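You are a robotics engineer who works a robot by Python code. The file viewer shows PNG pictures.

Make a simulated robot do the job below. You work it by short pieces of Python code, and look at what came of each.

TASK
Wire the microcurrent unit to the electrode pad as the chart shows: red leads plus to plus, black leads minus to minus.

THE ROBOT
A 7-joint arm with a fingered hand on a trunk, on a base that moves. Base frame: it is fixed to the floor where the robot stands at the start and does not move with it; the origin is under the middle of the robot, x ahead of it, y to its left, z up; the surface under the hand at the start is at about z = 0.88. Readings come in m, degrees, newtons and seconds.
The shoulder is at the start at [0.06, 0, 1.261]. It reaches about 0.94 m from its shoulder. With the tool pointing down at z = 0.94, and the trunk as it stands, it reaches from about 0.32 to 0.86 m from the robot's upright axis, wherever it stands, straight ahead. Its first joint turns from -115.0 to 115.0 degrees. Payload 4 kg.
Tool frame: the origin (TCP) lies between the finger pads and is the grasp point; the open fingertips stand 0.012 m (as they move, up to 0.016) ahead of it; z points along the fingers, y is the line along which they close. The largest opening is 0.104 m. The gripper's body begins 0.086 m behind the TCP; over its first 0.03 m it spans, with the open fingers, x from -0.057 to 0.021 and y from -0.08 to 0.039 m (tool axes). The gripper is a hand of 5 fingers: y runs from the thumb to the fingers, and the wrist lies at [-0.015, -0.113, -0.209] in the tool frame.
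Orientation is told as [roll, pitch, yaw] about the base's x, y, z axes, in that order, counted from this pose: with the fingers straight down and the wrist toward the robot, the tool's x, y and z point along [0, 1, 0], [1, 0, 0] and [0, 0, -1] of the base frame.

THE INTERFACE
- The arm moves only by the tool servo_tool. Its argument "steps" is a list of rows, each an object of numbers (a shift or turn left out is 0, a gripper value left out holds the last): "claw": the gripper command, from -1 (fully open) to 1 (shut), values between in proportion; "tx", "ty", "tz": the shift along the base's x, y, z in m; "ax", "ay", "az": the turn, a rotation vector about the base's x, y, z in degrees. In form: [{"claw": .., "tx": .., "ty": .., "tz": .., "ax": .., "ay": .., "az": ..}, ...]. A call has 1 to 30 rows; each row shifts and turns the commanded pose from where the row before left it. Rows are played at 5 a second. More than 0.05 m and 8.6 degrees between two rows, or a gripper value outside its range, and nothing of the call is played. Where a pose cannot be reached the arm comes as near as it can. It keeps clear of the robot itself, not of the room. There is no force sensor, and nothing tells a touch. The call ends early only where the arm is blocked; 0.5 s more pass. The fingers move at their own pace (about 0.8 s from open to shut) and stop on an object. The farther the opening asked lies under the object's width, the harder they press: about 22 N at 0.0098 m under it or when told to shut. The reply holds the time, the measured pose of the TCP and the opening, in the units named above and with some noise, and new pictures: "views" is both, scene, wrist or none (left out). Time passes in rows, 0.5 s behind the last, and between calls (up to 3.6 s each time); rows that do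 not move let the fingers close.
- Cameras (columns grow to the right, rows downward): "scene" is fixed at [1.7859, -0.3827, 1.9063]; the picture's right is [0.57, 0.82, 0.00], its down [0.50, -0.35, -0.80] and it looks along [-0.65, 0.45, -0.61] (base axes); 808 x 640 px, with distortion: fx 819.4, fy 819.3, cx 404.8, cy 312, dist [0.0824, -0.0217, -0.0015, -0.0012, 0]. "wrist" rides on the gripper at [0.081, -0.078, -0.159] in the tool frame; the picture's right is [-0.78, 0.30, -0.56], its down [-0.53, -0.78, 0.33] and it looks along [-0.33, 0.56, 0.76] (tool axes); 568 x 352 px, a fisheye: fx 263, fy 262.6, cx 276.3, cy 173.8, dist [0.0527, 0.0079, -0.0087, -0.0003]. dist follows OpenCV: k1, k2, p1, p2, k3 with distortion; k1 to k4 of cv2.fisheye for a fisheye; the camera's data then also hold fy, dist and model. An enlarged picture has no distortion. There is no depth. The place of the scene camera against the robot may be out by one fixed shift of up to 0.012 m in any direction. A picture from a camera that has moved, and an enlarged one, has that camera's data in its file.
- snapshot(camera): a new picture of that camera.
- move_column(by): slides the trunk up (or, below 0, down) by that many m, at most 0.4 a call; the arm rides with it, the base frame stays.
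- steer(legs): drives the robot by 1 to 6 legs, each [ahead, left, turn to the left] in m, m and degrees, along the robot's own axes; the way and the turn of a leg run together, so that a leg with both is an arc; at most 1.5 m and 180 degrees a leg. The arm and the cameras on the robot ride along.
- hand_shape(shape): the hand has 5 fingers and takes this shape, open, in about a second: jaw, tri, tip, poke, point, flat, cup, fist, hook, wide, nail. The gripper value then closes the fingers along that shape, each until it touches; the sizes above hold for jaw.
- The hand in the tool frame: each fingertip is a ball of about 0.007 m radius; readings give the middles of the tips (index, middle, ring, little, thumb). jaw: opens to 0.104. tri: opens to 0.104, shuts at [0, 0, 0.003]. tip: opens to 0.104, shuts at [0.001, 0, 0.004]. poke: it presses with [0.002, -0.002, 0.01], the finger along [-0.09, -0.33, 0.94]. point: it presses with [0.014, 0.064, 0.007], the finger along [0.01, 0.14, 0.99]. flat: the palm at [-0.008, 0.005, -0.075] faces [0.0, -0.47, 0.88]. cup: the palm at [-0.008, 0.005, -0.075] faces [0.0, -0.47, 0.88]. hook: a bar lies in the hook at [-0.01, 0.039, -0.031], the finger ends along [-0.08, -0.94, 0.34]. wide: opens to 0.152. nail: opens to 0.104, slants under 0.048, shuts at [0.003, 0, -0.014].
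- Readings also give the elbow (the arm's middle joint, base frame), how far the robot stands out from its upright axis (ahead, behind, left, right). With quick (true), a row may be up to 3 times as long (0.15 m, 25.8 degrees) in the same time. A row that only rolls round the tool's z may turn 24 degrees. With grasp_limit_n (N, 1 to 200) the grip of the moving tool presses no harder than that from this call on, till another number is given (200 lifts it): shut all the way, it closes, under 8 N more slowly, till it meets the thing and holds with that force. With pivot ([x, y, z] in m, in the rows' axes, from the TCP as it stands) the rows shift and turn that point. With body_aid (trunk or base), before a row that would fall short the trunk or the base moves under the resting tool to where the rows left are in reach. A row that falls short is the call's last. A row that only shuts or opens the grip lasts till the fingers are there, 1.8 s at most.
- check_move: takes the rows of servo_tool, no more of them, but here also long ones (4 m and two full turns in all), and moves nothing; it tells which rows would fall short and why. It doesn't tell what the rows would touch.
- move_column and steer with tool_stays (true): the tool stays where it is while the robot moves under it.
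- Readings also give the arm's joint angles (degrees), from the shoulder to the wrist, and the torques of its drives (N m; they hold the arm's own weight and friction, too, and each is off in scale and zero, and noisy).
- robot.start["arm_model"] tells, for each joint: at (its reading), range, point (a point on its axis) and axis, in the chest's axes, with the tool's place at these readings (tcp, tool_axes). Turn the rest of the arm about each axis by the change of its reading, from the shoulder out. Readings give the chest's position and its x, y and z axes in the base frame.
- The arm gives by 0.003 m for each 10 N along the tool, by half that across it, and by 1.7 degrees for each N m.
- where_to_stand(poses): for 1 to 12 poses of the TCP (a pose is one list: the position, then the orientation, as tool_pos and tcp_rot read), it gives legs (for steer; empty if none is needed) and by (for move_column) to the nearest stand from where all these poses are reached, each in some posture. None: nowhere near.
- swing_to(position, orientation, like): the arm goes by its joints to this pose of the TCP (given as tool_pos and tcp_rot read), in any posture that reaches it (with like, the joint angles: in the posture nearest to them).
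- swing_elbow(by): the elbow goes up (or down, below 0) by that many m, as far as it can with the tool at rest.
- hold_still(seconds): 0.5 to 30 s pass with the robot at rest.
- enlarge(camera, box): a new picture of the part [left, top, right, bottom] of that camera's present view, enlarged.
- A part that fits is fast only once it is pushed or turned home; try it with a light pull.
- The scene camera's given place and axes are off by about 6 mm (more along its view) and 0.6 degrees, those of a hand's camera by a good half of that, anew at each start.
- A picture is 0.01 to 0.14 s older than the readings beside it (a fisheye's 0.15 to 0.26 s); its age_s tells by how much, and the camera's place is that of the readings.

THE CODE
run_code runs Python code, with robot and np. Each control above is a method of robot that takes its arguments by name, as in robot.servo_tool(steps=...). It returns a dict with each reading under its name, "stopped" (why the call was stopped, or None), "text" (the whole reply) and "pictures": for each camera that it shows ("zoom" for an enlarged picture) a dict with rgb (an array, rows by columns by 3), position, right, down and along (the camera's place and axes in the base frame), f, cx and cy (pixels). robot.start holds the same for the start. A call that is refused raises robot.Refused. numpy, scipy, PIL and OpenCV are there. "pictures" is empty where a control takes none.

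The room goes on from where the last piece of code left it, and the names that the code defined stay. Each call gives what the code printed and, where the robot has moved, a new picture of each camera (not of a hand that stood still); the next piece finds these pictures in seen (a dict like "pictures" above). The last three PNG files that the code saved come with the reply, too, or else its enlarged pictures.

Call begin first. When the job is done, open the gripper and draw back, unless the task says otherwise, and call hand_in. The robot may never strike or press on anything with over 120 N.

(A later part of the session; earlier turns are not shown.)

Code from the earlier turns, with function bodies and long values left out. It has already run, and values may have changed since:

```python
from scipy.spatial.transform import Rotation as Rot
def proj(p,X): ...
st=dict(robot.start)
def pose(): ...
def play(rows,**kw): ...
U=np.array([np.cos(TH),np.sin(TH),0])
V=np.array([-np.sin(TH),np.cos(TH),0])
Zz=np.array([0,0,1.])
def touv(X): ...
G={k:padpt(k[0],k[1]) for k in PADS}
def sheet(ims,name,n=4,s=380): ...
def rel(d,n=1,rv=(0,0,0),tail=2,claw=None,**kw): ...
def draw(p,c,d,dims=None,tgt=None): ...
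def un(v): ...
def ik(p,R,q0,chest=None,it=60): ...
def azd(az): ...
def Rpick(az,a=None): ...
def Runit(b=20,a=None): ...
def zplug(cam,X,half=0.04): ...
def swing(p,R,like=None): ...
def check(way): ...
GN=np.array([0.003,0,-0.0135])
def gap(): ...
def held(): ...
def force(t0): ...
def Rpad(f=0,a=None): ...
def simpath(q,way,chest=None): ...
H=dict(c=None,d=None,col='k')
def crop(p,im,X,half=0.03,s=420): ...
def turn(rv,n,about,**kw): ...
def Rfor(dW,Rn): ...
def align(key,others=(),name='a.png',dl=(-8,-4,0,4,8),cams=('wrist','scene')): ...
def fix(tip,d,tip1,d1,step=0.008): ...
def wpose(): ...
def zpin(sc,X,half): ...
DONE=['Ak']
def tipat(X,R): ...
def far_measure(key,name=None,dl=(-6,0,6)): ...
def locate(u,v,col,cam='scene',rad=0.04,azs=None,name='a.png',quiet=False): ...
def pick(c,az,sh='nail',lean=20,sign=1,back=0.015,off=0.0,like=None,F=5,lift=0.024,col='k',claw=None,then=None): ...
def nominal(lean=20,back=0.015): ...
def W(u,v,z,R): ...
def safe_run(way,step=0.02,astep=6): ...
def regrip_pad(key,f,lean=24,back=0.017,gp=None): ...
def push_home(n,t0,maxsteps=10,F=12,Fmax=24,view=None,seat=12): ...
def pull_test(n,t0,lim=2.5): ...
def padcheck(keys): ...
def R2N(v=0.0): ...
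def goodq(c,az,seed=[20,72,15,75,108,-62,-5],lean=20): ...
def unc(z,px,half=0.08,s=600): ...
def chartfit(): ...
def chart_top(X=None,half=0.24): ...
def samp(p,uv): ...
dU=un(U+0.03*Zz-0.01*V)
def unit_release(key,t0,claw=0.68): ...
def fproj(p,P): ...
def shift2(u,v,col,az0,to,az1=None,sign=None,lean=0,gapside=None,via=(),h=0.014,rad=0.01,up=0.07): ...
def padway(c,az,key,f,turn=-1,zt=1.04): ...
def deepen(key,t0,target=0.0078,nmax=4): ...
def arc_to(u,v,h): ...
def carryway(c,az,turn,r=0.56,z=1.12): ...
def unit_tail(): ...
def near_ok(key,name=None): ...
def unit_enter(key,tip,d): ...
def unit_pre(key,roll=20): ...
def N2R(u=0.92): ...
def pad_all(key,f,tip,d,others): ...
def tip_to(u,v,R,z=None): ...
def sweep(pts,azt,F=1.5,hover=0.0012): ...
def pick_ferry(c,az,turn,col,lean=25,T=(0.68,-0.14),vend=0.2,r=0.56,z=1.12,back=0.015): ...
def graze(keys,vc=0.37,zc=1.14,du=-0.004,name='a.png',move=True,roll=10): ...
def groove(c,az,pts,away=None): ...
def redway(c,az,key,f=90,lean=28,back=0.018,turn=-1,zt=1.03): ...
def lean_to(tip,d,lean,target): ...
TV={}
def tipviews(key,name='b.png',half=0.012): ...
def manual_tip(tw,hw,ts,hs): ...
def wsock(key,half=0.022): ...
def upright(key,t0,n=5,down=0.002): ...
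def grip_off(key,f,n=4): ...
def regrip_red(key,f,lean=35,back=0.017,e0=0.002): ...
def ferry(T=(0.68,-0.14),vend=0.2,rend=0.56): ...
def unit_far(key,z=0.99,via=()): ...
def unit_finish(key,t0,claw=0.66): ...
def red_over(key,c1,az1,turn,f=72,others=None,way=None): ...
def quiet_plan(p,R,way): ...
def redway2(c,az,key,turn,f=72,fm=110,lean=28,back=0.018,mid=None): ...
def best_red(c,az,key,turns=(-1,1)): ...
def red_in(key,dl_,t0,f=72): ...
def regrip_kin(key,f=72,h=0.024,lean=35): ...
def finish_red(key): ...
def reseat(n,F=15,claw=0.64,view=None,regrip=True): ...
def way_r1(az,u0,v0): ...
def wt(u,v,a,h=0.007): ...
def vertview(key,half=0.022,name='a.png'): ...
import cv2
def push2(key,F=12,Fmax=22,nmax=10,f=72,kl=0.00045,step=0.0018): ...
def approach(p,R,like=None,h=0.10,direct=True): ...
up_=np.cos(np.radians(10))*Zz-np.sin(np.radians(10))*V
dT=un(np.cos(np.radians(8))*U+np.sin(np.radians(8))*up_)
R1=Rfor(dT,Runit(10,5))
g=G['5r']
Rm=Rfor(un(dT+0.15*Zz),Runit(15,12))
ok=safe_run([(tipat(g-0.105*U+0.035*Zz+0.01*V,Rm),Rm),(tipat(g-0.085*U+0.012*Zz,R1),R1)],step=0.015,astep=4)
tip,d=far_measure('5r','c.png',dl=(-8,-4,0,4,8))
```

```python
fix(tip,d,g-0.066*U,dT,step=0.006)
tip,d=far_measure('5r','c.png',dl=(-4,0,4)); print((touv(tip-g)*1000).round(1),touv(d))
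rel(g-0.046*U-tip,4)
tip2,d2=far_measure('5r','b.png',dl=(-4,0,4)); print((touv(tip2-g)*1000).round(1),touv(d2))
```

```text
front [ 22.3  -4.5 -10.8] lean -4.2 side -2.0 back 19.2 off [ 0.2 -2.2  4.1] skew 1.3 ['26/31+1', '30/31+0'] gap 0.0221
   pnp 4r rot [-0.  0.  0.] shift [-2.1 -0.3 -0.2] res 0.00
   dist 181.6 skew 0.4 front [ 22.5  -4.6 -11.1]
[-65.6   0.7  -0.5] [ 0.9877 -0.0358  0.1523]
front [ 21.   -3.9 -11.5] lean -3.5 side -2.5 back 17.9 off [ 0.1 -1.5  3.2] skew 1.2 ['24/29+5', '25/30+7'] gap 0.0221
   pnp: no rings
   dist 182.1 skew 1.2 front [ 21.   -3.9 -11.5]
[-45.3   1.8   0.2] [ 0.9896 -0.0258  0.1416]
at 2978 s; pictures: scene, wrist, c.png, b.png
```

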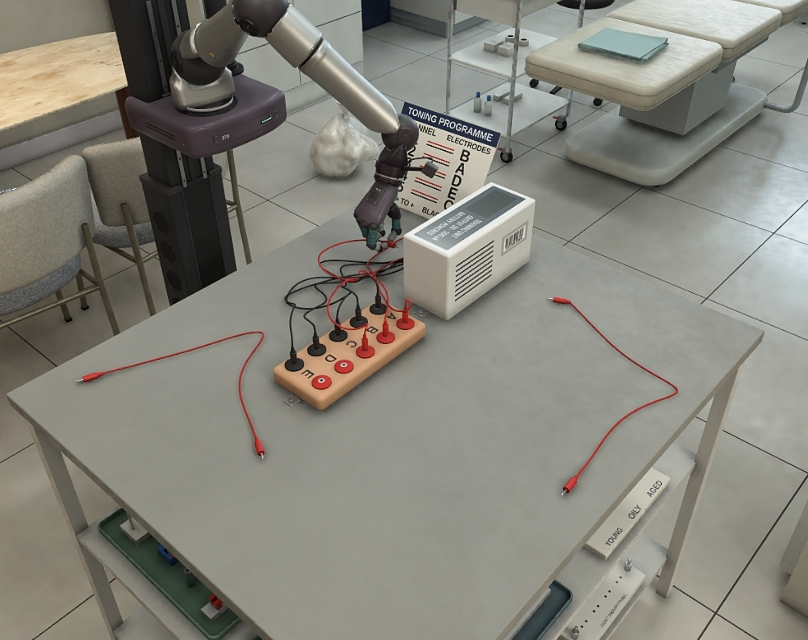

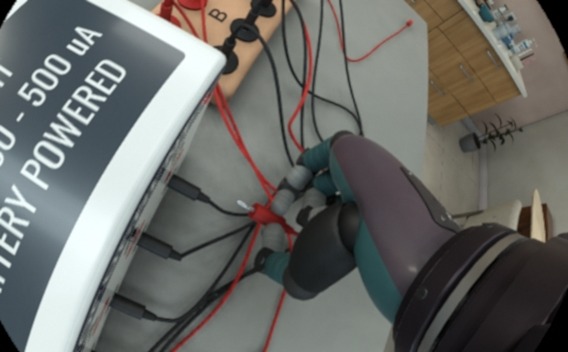

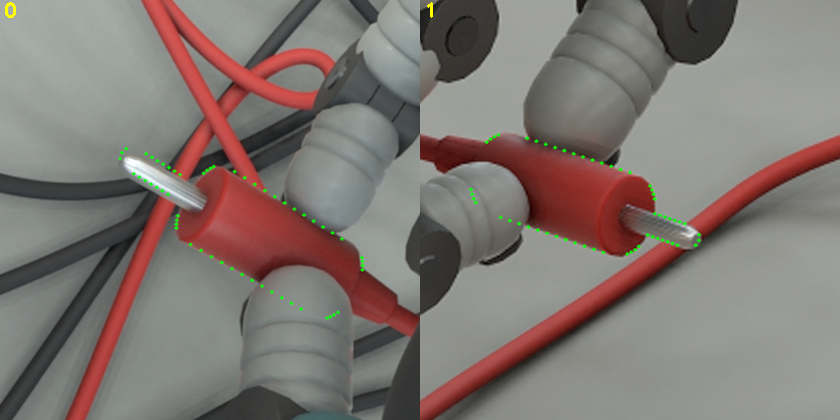

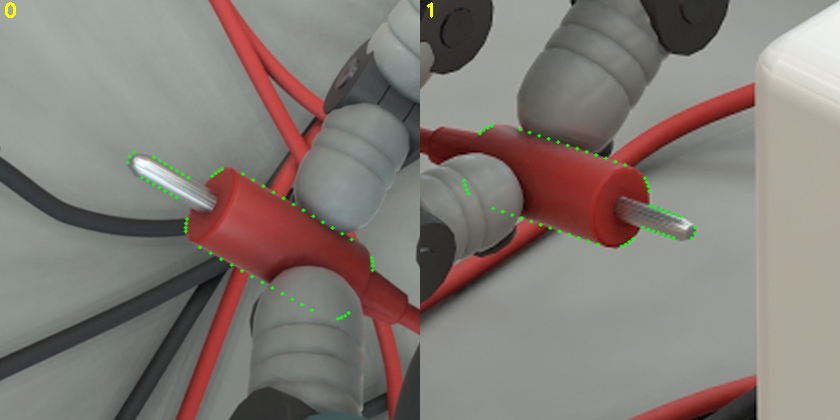

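```python
rel(0.009*U-0.0008*V,2,tail=3)
def tipzoom(X,sh=(-1.9,-0.4,-0.1),half=0.008,name='b.png'):
    sc=wpose(); sc=dict(sc); sc['position']=sc['position']+(sh[0]*U+sh[1]*V+sh[2]*Zz)/1000
    ims=[]
    for cam,z in (('wrist',zpin(sc,X,0.03)),('scene',zplug('scene',X,0.03))):
        im=crop(z,z['rgb'],X,half,450).copy(); cv2.drawMarker(im,(225,225),(0,255,0),cv2.MARKER_CROSS,14,1)
        k=half*z['f']/((X-z['position'])@z['along']); TV[cam]=np.stack([(proj(z,X+1e-3*e)[0]-proj(z,X)[0]) for e in (U,V,Zz)],1)*450/(2*k); ims.append(im)
    sheet(ims,name,n=2,s=450)
tipzoom(g-0.037*U)
```

```text
at 2980 s; pictures: scene, wrist, b.png
```

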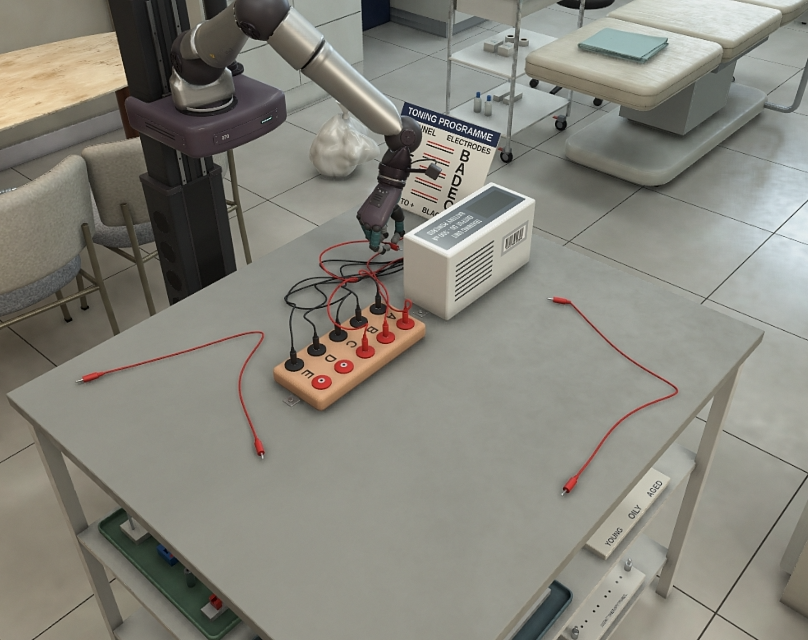

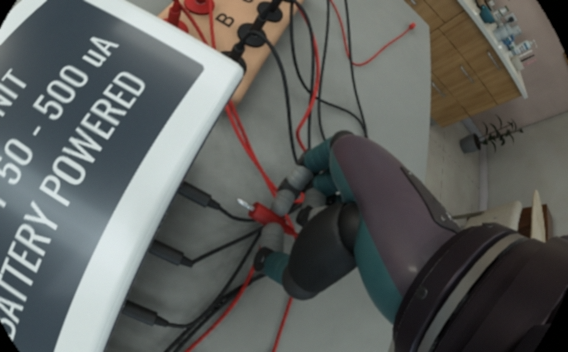

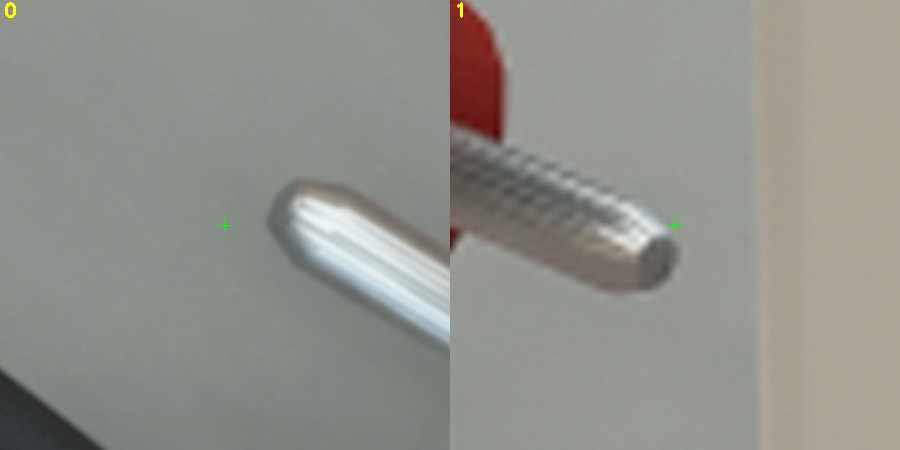

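```python
dl_=manual_tip((282,206),(225,225),(207,260),(225,225)); print(TV)
```

```text
tip-hole uvz mm [-0.94 -1.26 -0.87] res px [-26.3   2.2 -25.1  -9.4] sv [40.1 34.4 20.3]
{'wrist': array([[-24.7862, -11.5239,   8.2405],
       [-12.4098,  25.193 ,  -3.7527]]), 'scene': array([[ 21.105 ,  18.5905,  -0.1667],
       [ 10.1546, -11.7132, -23.5722]])}
at 2980 s; pictures: none, as the robot has not moved
```

```python
def refview(keys,X,name='b.png'):
    sc=wpose(); ims=[]; out=[]
    for k in keys:
        Xk=G[k]-0.018*U; z=zpin(sc,Xk,0.03); s_=np.linspace(-0.012,0.012,241); vals=[]
        for a_ in (0.016,0.019,0.022):
            I=samp(z,proj(z,G[k]-a_*U+s_[:,None]*V)); I=I.mean(-1) if k[1]=='k' else I[...,1]
            th=(np.percentile(I,15)+np.percentile(I,85))/2; gr=np.convolve(I,np.r_[np.ones(4),-np.ones(4)],'same'); gr[:6]=gr[-6:]=0
            i0=np.argmin(gr[:110]); i1=130+np.argmax(gr[130:]); vals.append(((s_[i0]+s_[i1])/2*1000,(s_[i1]-s_[i0])*1000))
        print(k,'apparent v offset, width',np.round(vals,2).tolist()); out.append(np.median([v_[0] for v_ in vals]))
        ims.append(crop(z,draw(z,G[k],U),Xk,0.016,300))
    z=zpin(sc,X,0.03); im=crop(z,z['rgb'],X,0.008,300).copy(); cv2.drawMarker(im,(150,150),(0,255,0),cv2.MARKER_CROSS,14,2); ims.append(im)
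    k=0.008*z['f']/((X-z['position'])@z['along']); print(np.stack([(proj(z,X+1e-3*e)[0]-proj(z,X)[0]) for e in (U,V,Zz)],1)*300/(2*k))
    sheet(ims,name,n=len(ims),s=300); return out
refview(['5k','4k'],g-0.037*U)
```

```text
5k apparent v offset, width [[-0.3, 12.0], [-0.25, 11.9], [-0.2, 12.0]]
4k apparent v offset, width [[-0.5, 11.8], [-0.5, 11.8], [-0.45, 11.7]]
[[-16.4672  -7.6071   5.6637]
 [ -8.2576  16.8158  -2.4553]]
at 2980 s; pictures: b.png
```

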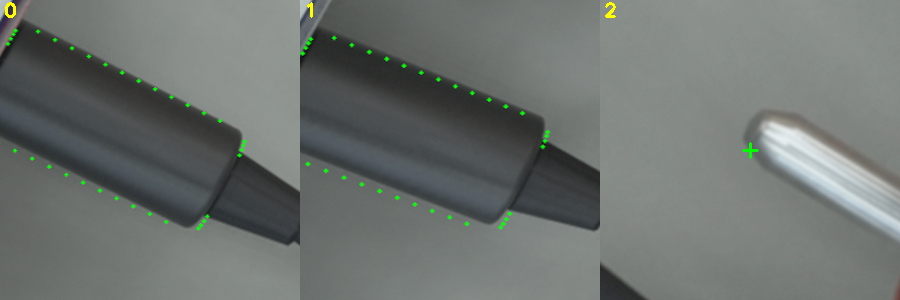

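```python
rel(0.001*V+0.0009*Zz+0.008*U,2,tail=3); refview(['5k','4k'],g-0.029*U,name='a.png')
```

```text
5k apparent v offset, width [[-0.45, 11.9], [-0.4, 12.0], [-0.35, 11.9]]
4k apparent v offset, width [[-0.65, 11.7], [-0.65, 11.7], [-0.65, 11.7]]
[[-16.4474  -7.579    5.7245]
 [ -8.2777  16.7881  -2.5208]]
at 2981 s; pictures: scene, wrist, a.png
```

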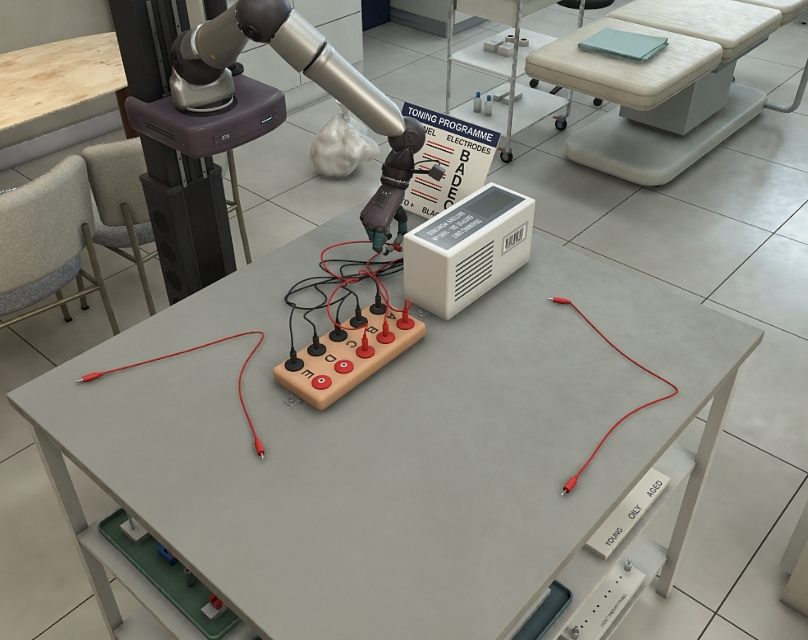

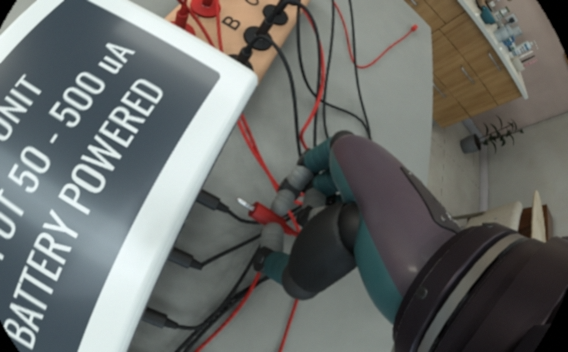

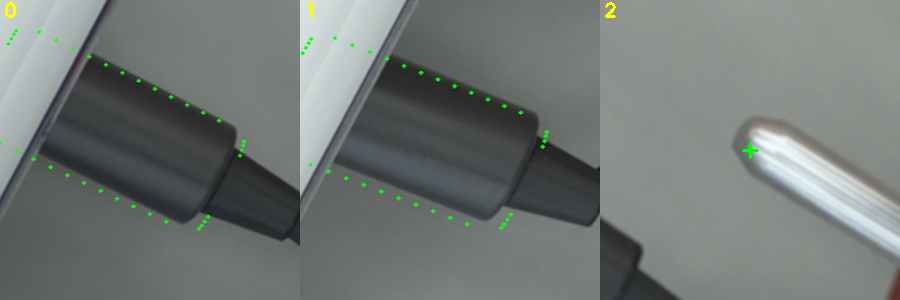

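```python
rel(0.026*U,7,tail=3); t0=np.array(st['joint torques']); pA=pose()[0]; log=[]
for i in range(7):
    rel(0.0015*U,1,tail=1); f=touv(force(t0)); log.append((round(-3+1.5*(i+1),1),round(float((pose()[0]-pA)@U*1000-3),1),f.round(1).tolist(),round(gap()*1000,1)))
    if -f[0]>3.3 or not held(): break
print(log)
X=g-0.02*U; sheet([crop(*(lambda z:(z,z['rgb']))(zplug(cam,X,0.05)),X,0.04,450) for cam in ('wrist','scene')],'a.png',n=2,s=450)
```

```text
[(-1.5, -2.1, [-0.4, 0.4, 0.9], 21.7), (0.0, -0.2, [-0.0, -0.0, -0.8], 21.7), (1.5, 2.2, [-0.5, 0.0, -0.9], 21.6), (3.0, 2.9, [-1.8, -0.1, -0.2], 21.6), (4.5, 3.6, [-4.4, -0.2, 0.3], 22.3)]
at 2987 s; pictures: scene, wrist, a.png
```

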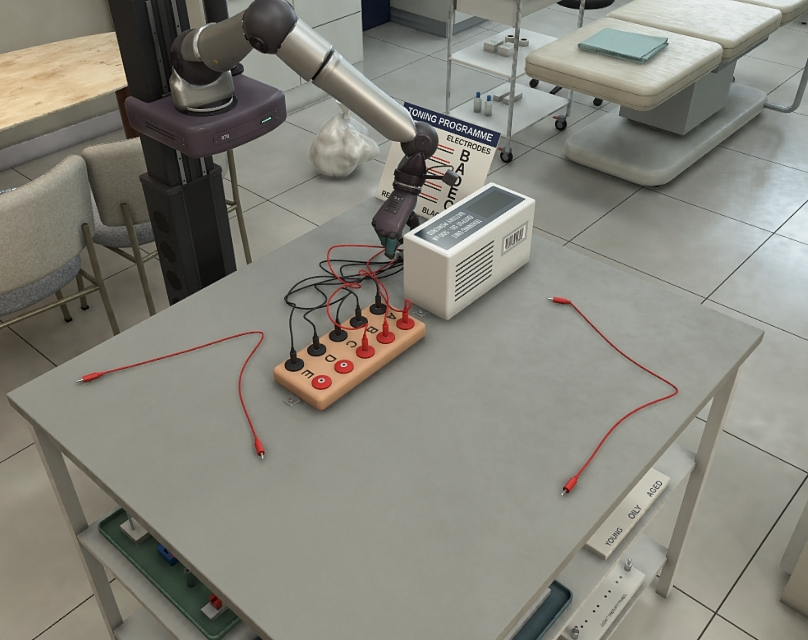

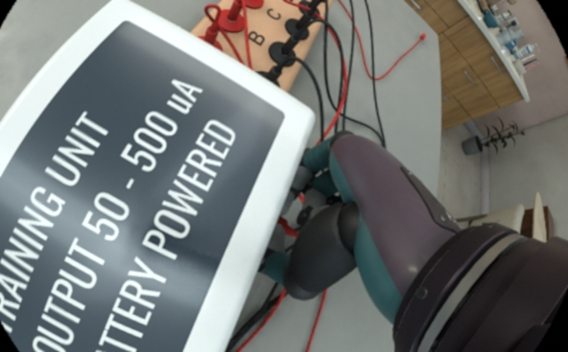

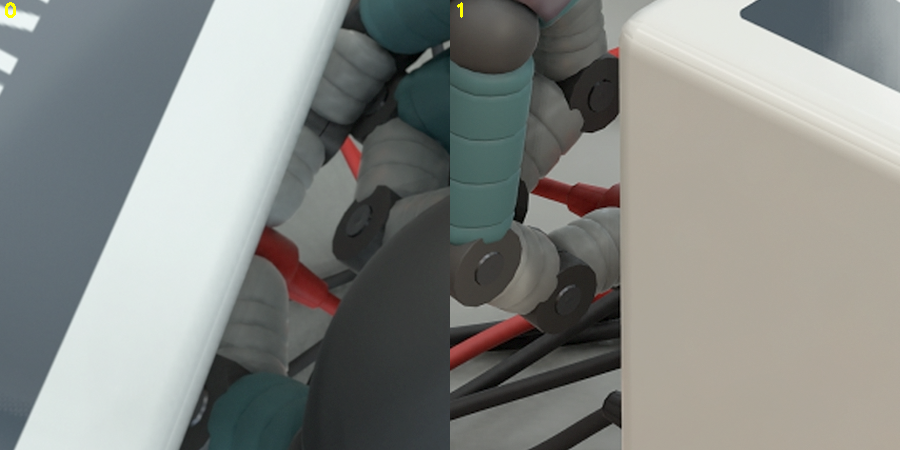

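```python
def lg(): f=touv(force(t0)); print(round(float((pose()[0]-pA)@U*1000-3),1),f.round(1).tolist(),round(gap()*1000,1)); return f
for i in range(3):
    rel(0.0015*up_,1,tail=1); f=lg()
for i in range(4):
    if -f[0]>4.2 or gap()<0.0195: break
    rel(0.001*U,1,tail=1); f=lg()
X=g-0.02*U; sheet([crop(*(lambda z:(z,z['rgb']))(zplug(cam,X,0.05)),X,0.04,450) for cam in ('wrist','scene')],'a.png',n=2,s=450)
```

```text
3.9 [-4.1, -0.4, -1.1] 22.3
4.3 [-1.8, -0.1, -1.7] 22.3
4.2 [-0.9, 0.1, -0.0] 22.3
4.5 [-2.1, 0.4, 0.1] 22.2
5.1 [-3.0, 0.1, -0.2] 21.1
7.1 [-2.3, 0.1, -0.1] 21.1
8.2 [-2.6, 0.3, 0.4] 21.1
at 2991 s; pictures: scene, wrist, a.png
```

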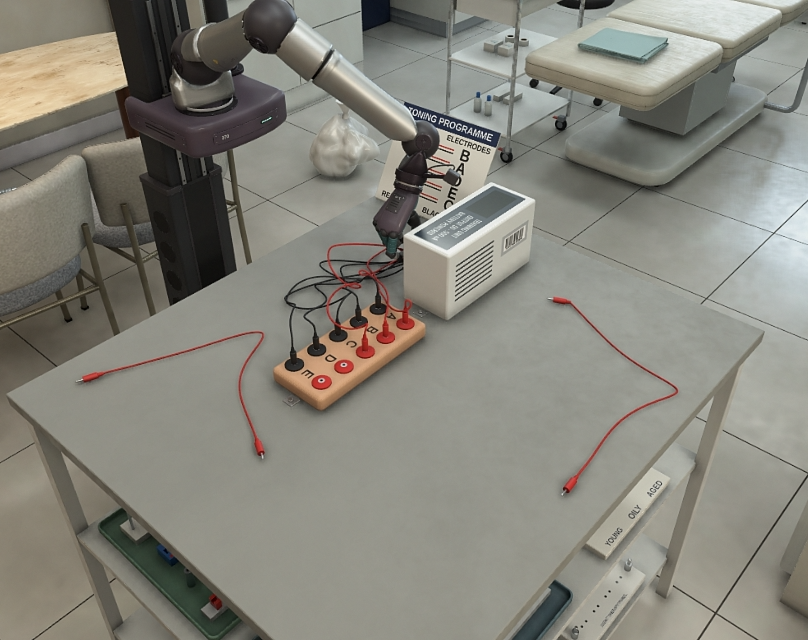

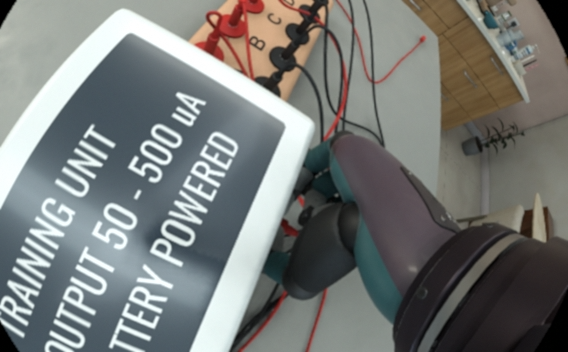

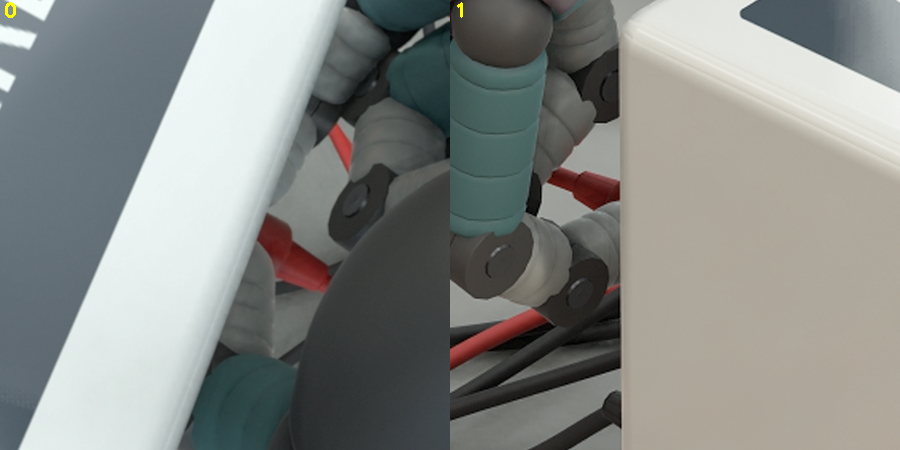

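```python
p,R=pose(); about=p+R@(H['g']+np.array([0,0,0.002])); Rn=Runit(10,24)
rv=Rot.from_matrix(Runit(10,24)@Runit(10,4).T).as_rotvec(degrees=True)
for i in range(2):
    turn(rv/2,4,about); print(gap(),touv(force(t0)).round(1))
X=g-0.015*U; sc=wpose(); z=zpin(sc,X,0.04); sheet([crop(z,draw(z,g-0.006*U,U),X,0.028,450)],'a.png',n=1,s=450)
```

```text
0.0218 [-0.6 -0.8  1. ]
0.0218 [-1.6  0.3  1.6]
at 2994 s; pictures: scene, wrist, a.png
```

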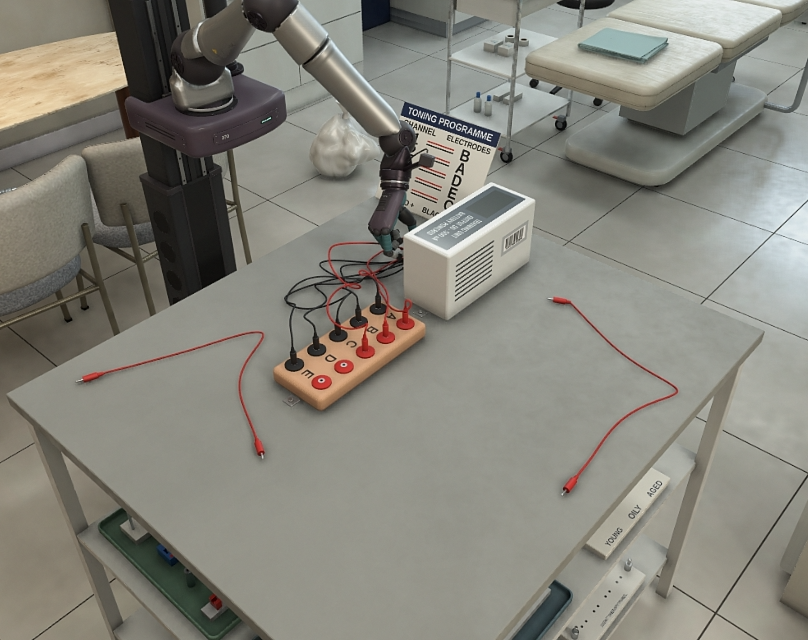

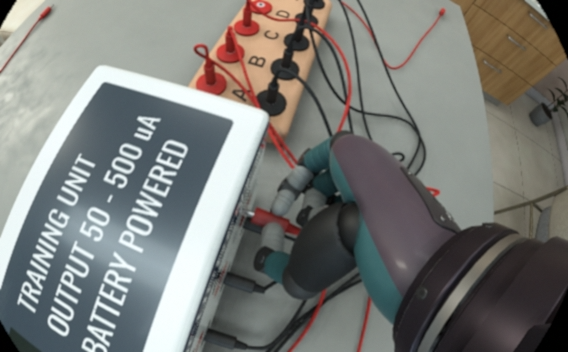

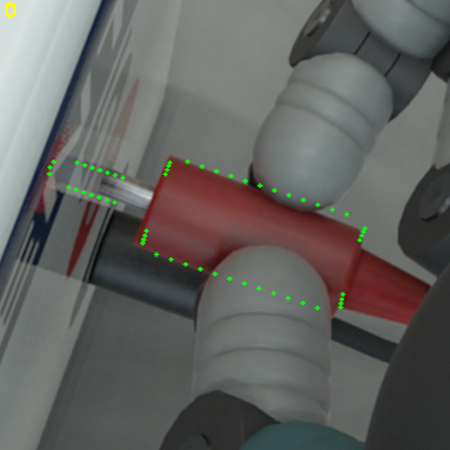

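```python
o=grip_off('5r',0,4)
if o@up_>0.002:
    play([{'claw':0.68},{},{}]); rel((0.0003-o@up_)*up_+(-0.0235-o@U)*U,2); play([{'claw':1.0},{},{}],grasp_limit_n=5); grip_off('5r',0,4); print(gap())
nominal(24,0.017)
sc=wpose(); z=zpin(sc,X,0.04); sheet([crop(z,draw(z,g-0.006*U,U),X,0.028,450)],'a.png',n=1,s=450)
```

```text
grip centre: along f -21.5, left -0.9, up 6.5 mm
grip centre: along f -23.6, left -0.2, up -0.6 mm
0.0224
at 3002 s; pictures: scene, wrist, a.png
```

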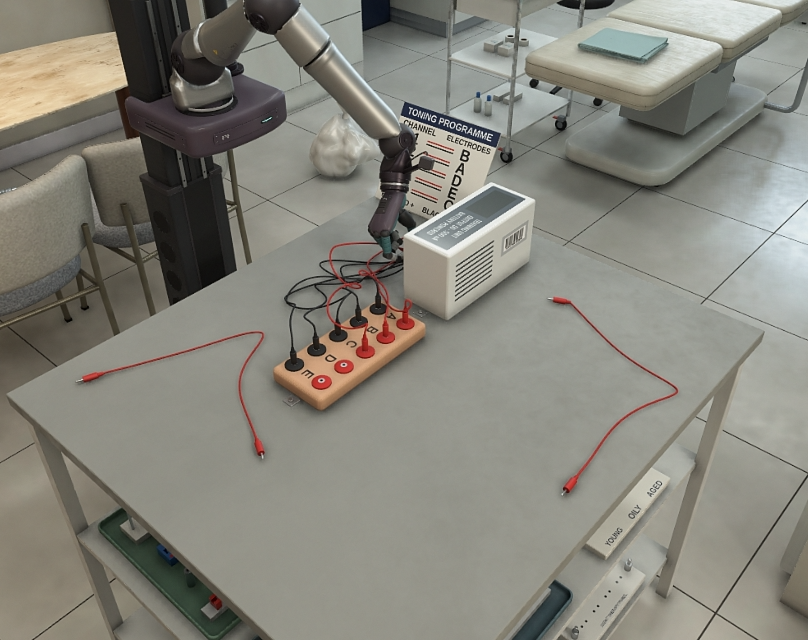

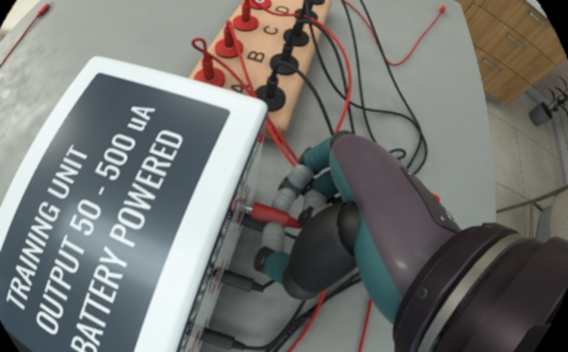

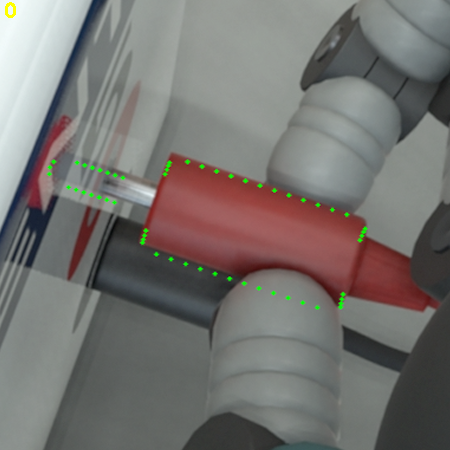

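```python
t0=np.array(st['joint torques']); print(unit_finish('5r',t0,claw=0.66)); print(DONE)
```

```text
push [(0.3, 2.5, 22.1), (2.9, 5.7, 22.5), (3.1, 6.1, 22.5), (4.4, 9.1, 22.5), (8.9, 6.7, 22.5), 'snap', (8.3, 8.2, 22.5), (8.5, 9.7, 22.5), (10.0, 12.3, 22.5), (11.7, 12.7, 21.9), (12.1, 13.3, 21.9), (10.9, 14.6, 21.9), (12.2, 14.8, 21.7), (14.2, 15.5, 21.7)]
[-15.5  -1.   -1. ]
pull [(0.2, 13.5), (-0.0, 11.1), (-0.5, 8.9), (-2.1, 5.9), (-2.5, 3.7), (-3.1, 0.1), (-3.3, -0.6), (-3.3, -3.1)] gap 0.0222
   pnp 4r 3r rot [0.02 0.   0.01] shift [-1.3  0.3  0.6] res 0.01
5r shoulder gap -0.2 mm miss 0.3 ['27/40+0']
(np.True_, -0.24934295735731646)
['Ak', '2k', 'Bk', '1k', 'Ck', '5k', 'Dk', '3k', 'Ek', '4k', 'Ar', '2r', 'Br', '1r', 'Cr', '5r']
at 3019 s; pictures: scene, wrist, b.png, a.png
```

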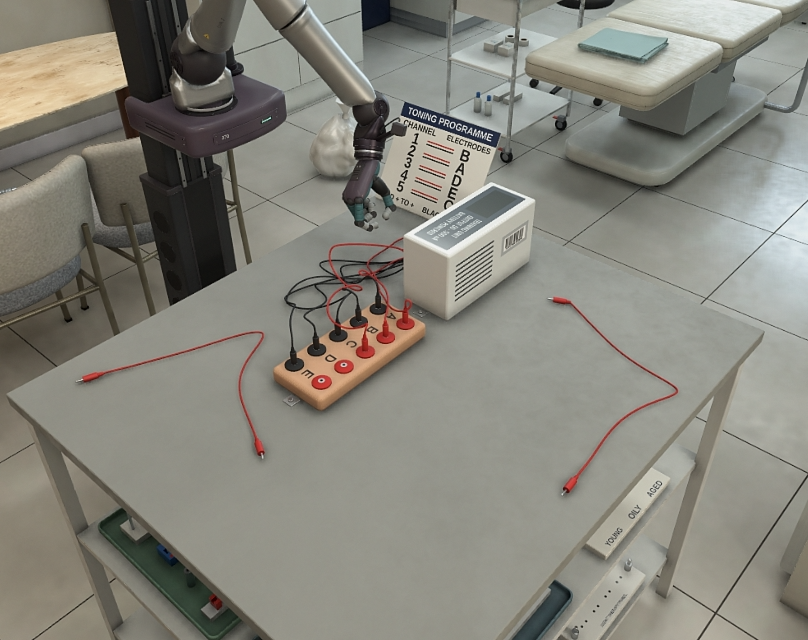

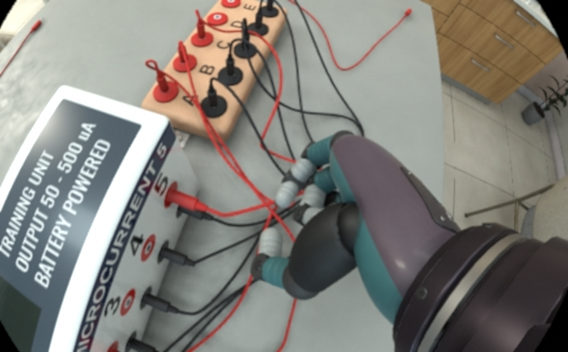

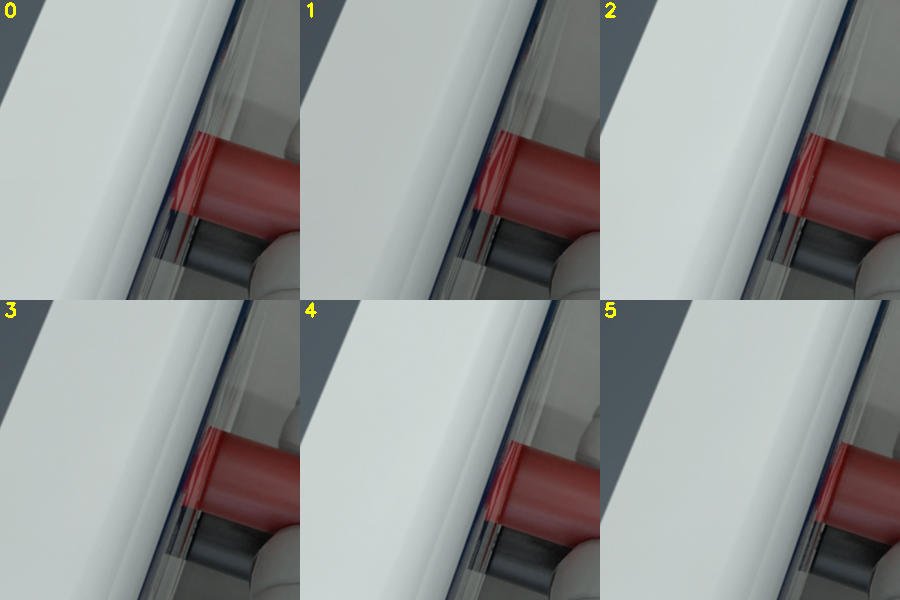

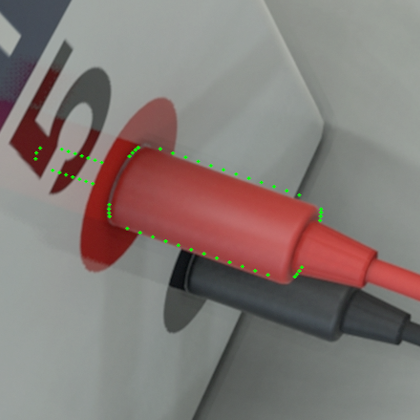

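```python
rel(0.12*Zz-0.03*U,5); N2R(0.93)
c,az,sc=locate(0.845,-0.252,'r','scene',0.015,azs=-30+np.arange(-20,21,4))
s,way=best_red(c,az,'Dr'); print(s)
```

```text
t 3025.8 uvz [0.5928 0.2346 1.2008] rot [0.2, 0.1, 13.8] open 0.0183 q [3.8, 4.6, 1.5, 117.2, 4.4, 21.3, -6.0]
base [ 0.06  -0.811 89.4  ] out [0.559, 0.276, 0.276, 0.276]
base [ 0.943 -0.796 89.1  ] out [0.559, 0.276, 0.276, 0.276]
base [ 0.934 -0.764 88.8  ] out [0.564, 0.276, 0.277, 0.276]
scene plug mid [ 0.8454 -0.2509] az -27.7 score 1.30 err 0.07
-1 130 5 [ -31.   92.  -47.   45. -131. -103.   31.] [ -8.  63.  -4.  86. -32. -37. -47.]
-1 100 15 [  -5.   86.   21.   45.  -14.   95. -124.] [ -9.  63.  -5.  86. -32. -38. -46.]
1 130 4 [   6.   96.   57.   45.  132. -103.   69.] [ -5.  63.  -0.  86. -32. -36. -51.]
1 100 3 [   6.   96.   57.   45.  132. -103.   69.] [ -7.  63.  -3.  86. -32. -37. -48.]
1 70 3 [   6.   96.   57.   45.  132. -103.   69.] [ -9.  63.  -6.  86. -32. -38. -46.]
12.416842611364785
at 3040 s; pictures: scene, wrist, a.png
```

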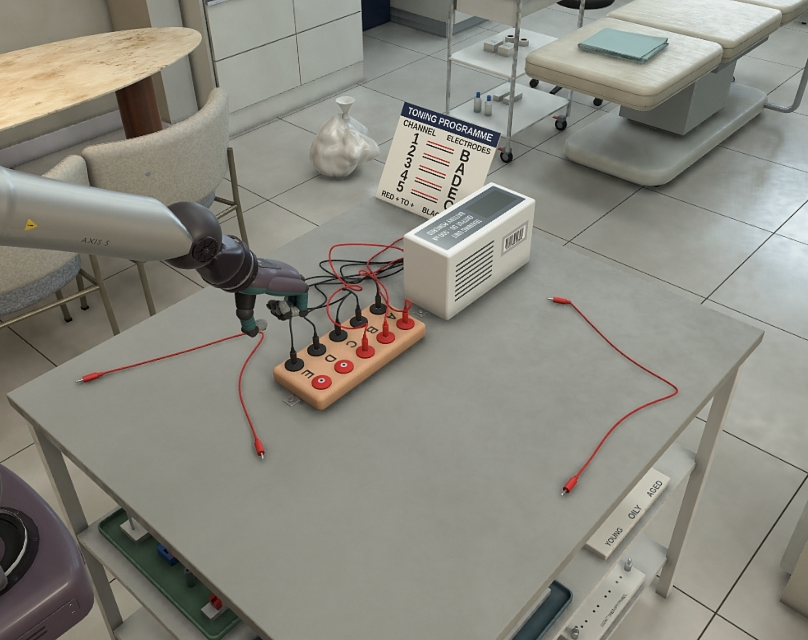

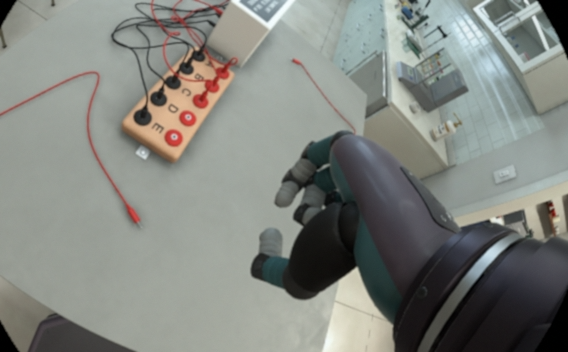

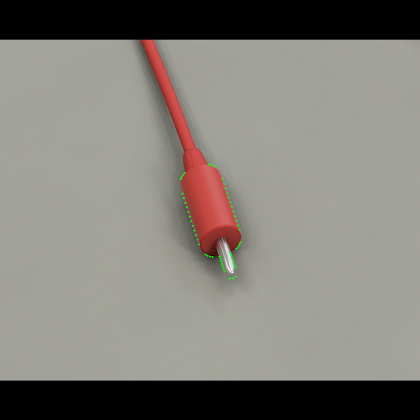

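```python
def come_in(c,az,lean,back,q0,da=50,z=1.13):
    Rk=Rpick(az,lean); p=c-back*azd(az)-Rk@GN; q,e,P=ik(p,Rk,np.array(q0,float),it=60); u0,v0=touv(c)[:2]
    nominal(); w1=W(u0,v0-0.03,z,Rpick(az+da,20)); r=simpath(q,[(p+0.07*Zz,Rk),w1]); print(q.round(),round(e,4),r)
    return swing(w1[0],w1[1],like=r[0])
def red_over(key,c1,az1,turn,f=72,others=None,way=None,like=None):
    others=others or [k for k in ('Br','Cr','Dr','Er') if k!=key and k not in DONE][:2]
    nominal(14,0.018); Rp=Rpad(f,33); way[-2]=(way[-2][0],Rp); way[-1]=(tipat(G[key]+0.028*Zz,Rp),Rp)
    if not pick(c1,az1,lean=28,back=0.018,col='r',then=way,like=like): return False
    g=H['g'].copy()
    if not safe_run(way): return False
    nominal(14,0.018); H['g'][1]=g[1]; H['c'][1]=g[1]; H['c'][2]+=0.003
    tip,d=align(key,others,dl=(-10,-5,0,5,10))
    if np.linalg.norm(tip-G[key]-0.028*Zz)>0.016: print('odd'); return False
    rel(G[key]+0.011*Zz-tip,3); tip,d=align(key,others,name='a.png',dl=(-6,-3,0,3,6))
    if np.linalg.norm(tip-G[key]-0.011*Zz)>0.007: print('odd'); return False
    rel(G[key]+0.0045*Zz-tip,2); tipviews(key); return True
way=redway2(c,az,'Dr',1,fm=100,mid=(0.93,-0.17))
way[0]=W(*touv(c-0.018*azd(az))[:2],0.94,Rpick(az+5,26))
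print(simpath(np.array([6,96,57,45,132,-103,69.]),way))
come_in(c,az,28,0.018,[6,96,57,45,132,-103,69])
Rk=Rpick(az,28); print(check([(c-0.018*azd(az)-Rk@GN+0.10*Zz,Rk),(c-0.018*azd(az)-Rk@GN+0.003*Zz,Rk)]+way))
```

```text
(array([ -7.,  63.,  -4.,  86., -32., -37., -48.]), 8, np.float64(0.0), np.float64(1.23))
[   6.   96.   57.   45.  132. -103.   69.] 0.0 (array([   6.,   51.,   46.,   82.,  141., -105.,   31.]), 8, np.float64(0.0), np.float64(1.24))
t 3044.6 uvz [ 0.8576 -0.2864  1.1168] rot [20.1, 0.0, -54.2] open 0.0183 q [4.5, 50.9, 44.8, 81.5, 141.4, -104.5, 30.3]
True
at 3045 s; pictures: scene, wrist
```

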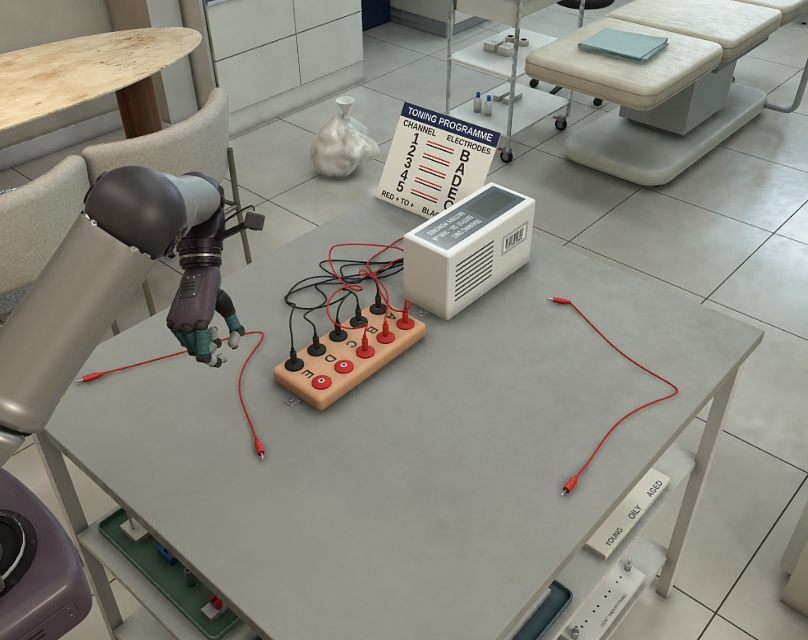

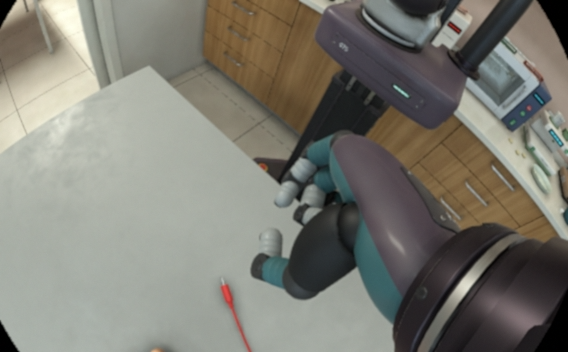

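```python
ok=red_over('Dr',c,az,1,way=way,like='here'); print(ok,gap(),st['elbow'])
```

```text
t 3047.0 uvz [ 0.8452 -0.2475  0.9737] rot [28.1, 0.0, -104.4] open 0.0183 q [4.3, 79.0, 42.9, 52.6, 151.5, -103.7, 67.0]
t 3048.9 uvz [ 0.8222 -0.2392  0.919 ] rot [28.1, -0.1, -104.3] open 0.0219 q [-0.8, 87.2, 42.0, 43.0, 150.0, -103.1, 65.6]
scene plug mid [ 0.8454 -0.2509] az -27.7 score 1.30 err 0.06
wrist plug mid [ 0.8445 -0.2514] az -27.7 score 1.25 err 0.10
t 3050.4 uvz [ 0.8434 -0.2506  0.8892] rot [27.7, 0.2, -104.3] open 0.0219 q [2.2, 88.4, 41.1, 46.9, 148.4, -98.8, 64.4]
touch [(0.8742, np.float64(0.5)), (0.8739, np.float64(2.0)), (0.8736, np.float64(4.9))]
gap 0.0245 0.0231 open 0.0069
t 3074.5 uvz [ 0.8405 -0.0135  0.9733] rot [-57.2, 0.5, 175.4] open 0.0029 q [-12.1, 64.0, -9.4, 85.2, -30.9, -38.7, -43.6]
front [17.3 -3.2 -2.4] lean 26.2 side -1.7 back 17.7 off [-1.6  0.7  3.3] skew 0.1 ['10/24+0', '10/17+1'] gap 0.0213
   tip-socket uvz mm [ 6.1  8.9 23.3] axis [ 0.    -0.122 -0.993] skew 0.3 [('Dr', array([-0.3, -0.1,  0.1])), ('Dr', array([-0.,  0.,  0.]))]
front [17.6 -2.5 -0.6] lean 27.2 side -1.2 back 18.9 off [-2.2  1.4  4.3] skew 0.2 ['12/23+0', '12/16+0'] gap 0.0213
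   tip-socket uvz mm [ 0.6  1.4 11.9] axis [-0.003 -0.101 -0.995] skew 0.5 [('Dr', array([-0.1,  0.3,  1.1])), ('Er', array([-0.,  0.,  0.]))]
True 0.0213 [0.9362, -0.175, 1.3868]
at 3077 s; pictures: scene, wrist, w.png, a.png, b.png
```

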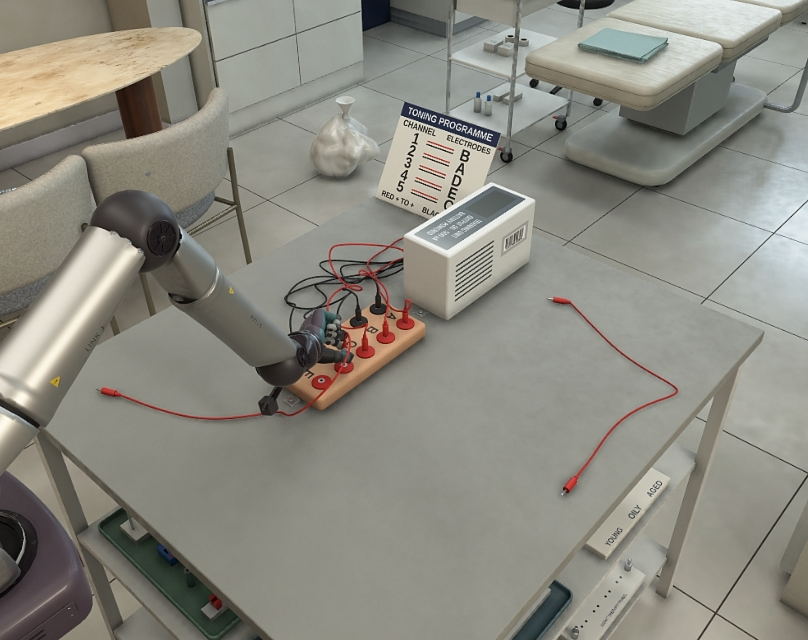

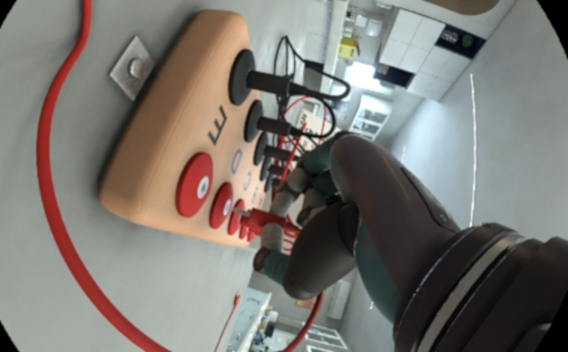

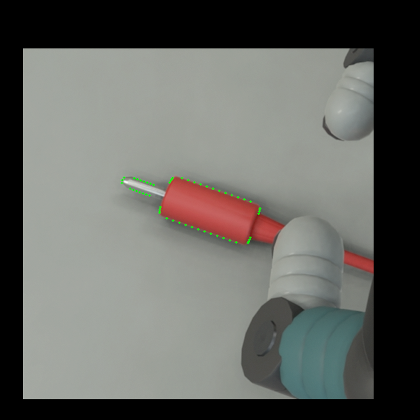

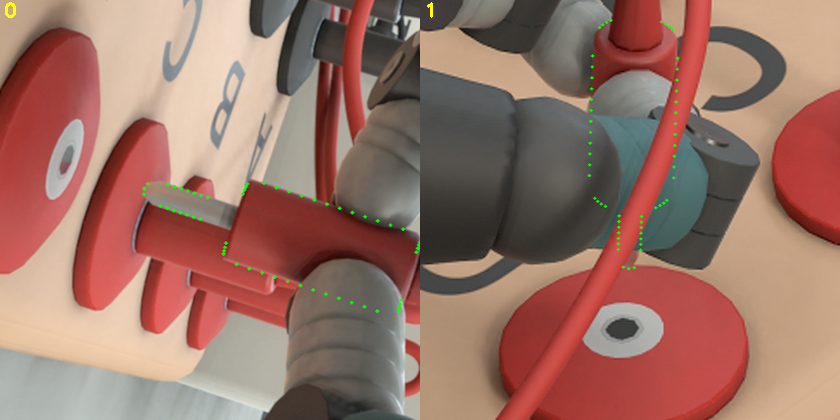

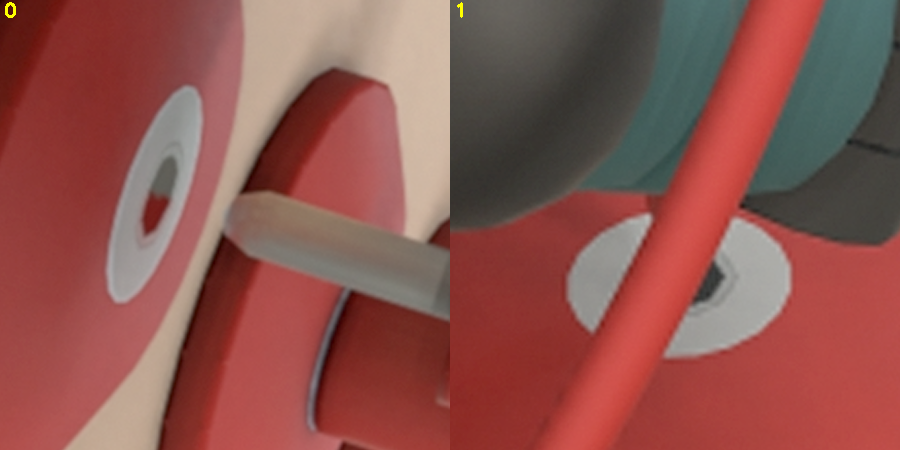

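```python
t0=np.array(st['joint torques'])
rel(-0.003*Zz,2,tail=3); tipviews('Dr'); print(touv(force(t0)).round(1),gap()); vertview('Dr')
```

```text
[ 0.6 -1.3  1.3] 0.0213
at 3078 s; pictures: scene, wrist, b.png, a.png
```

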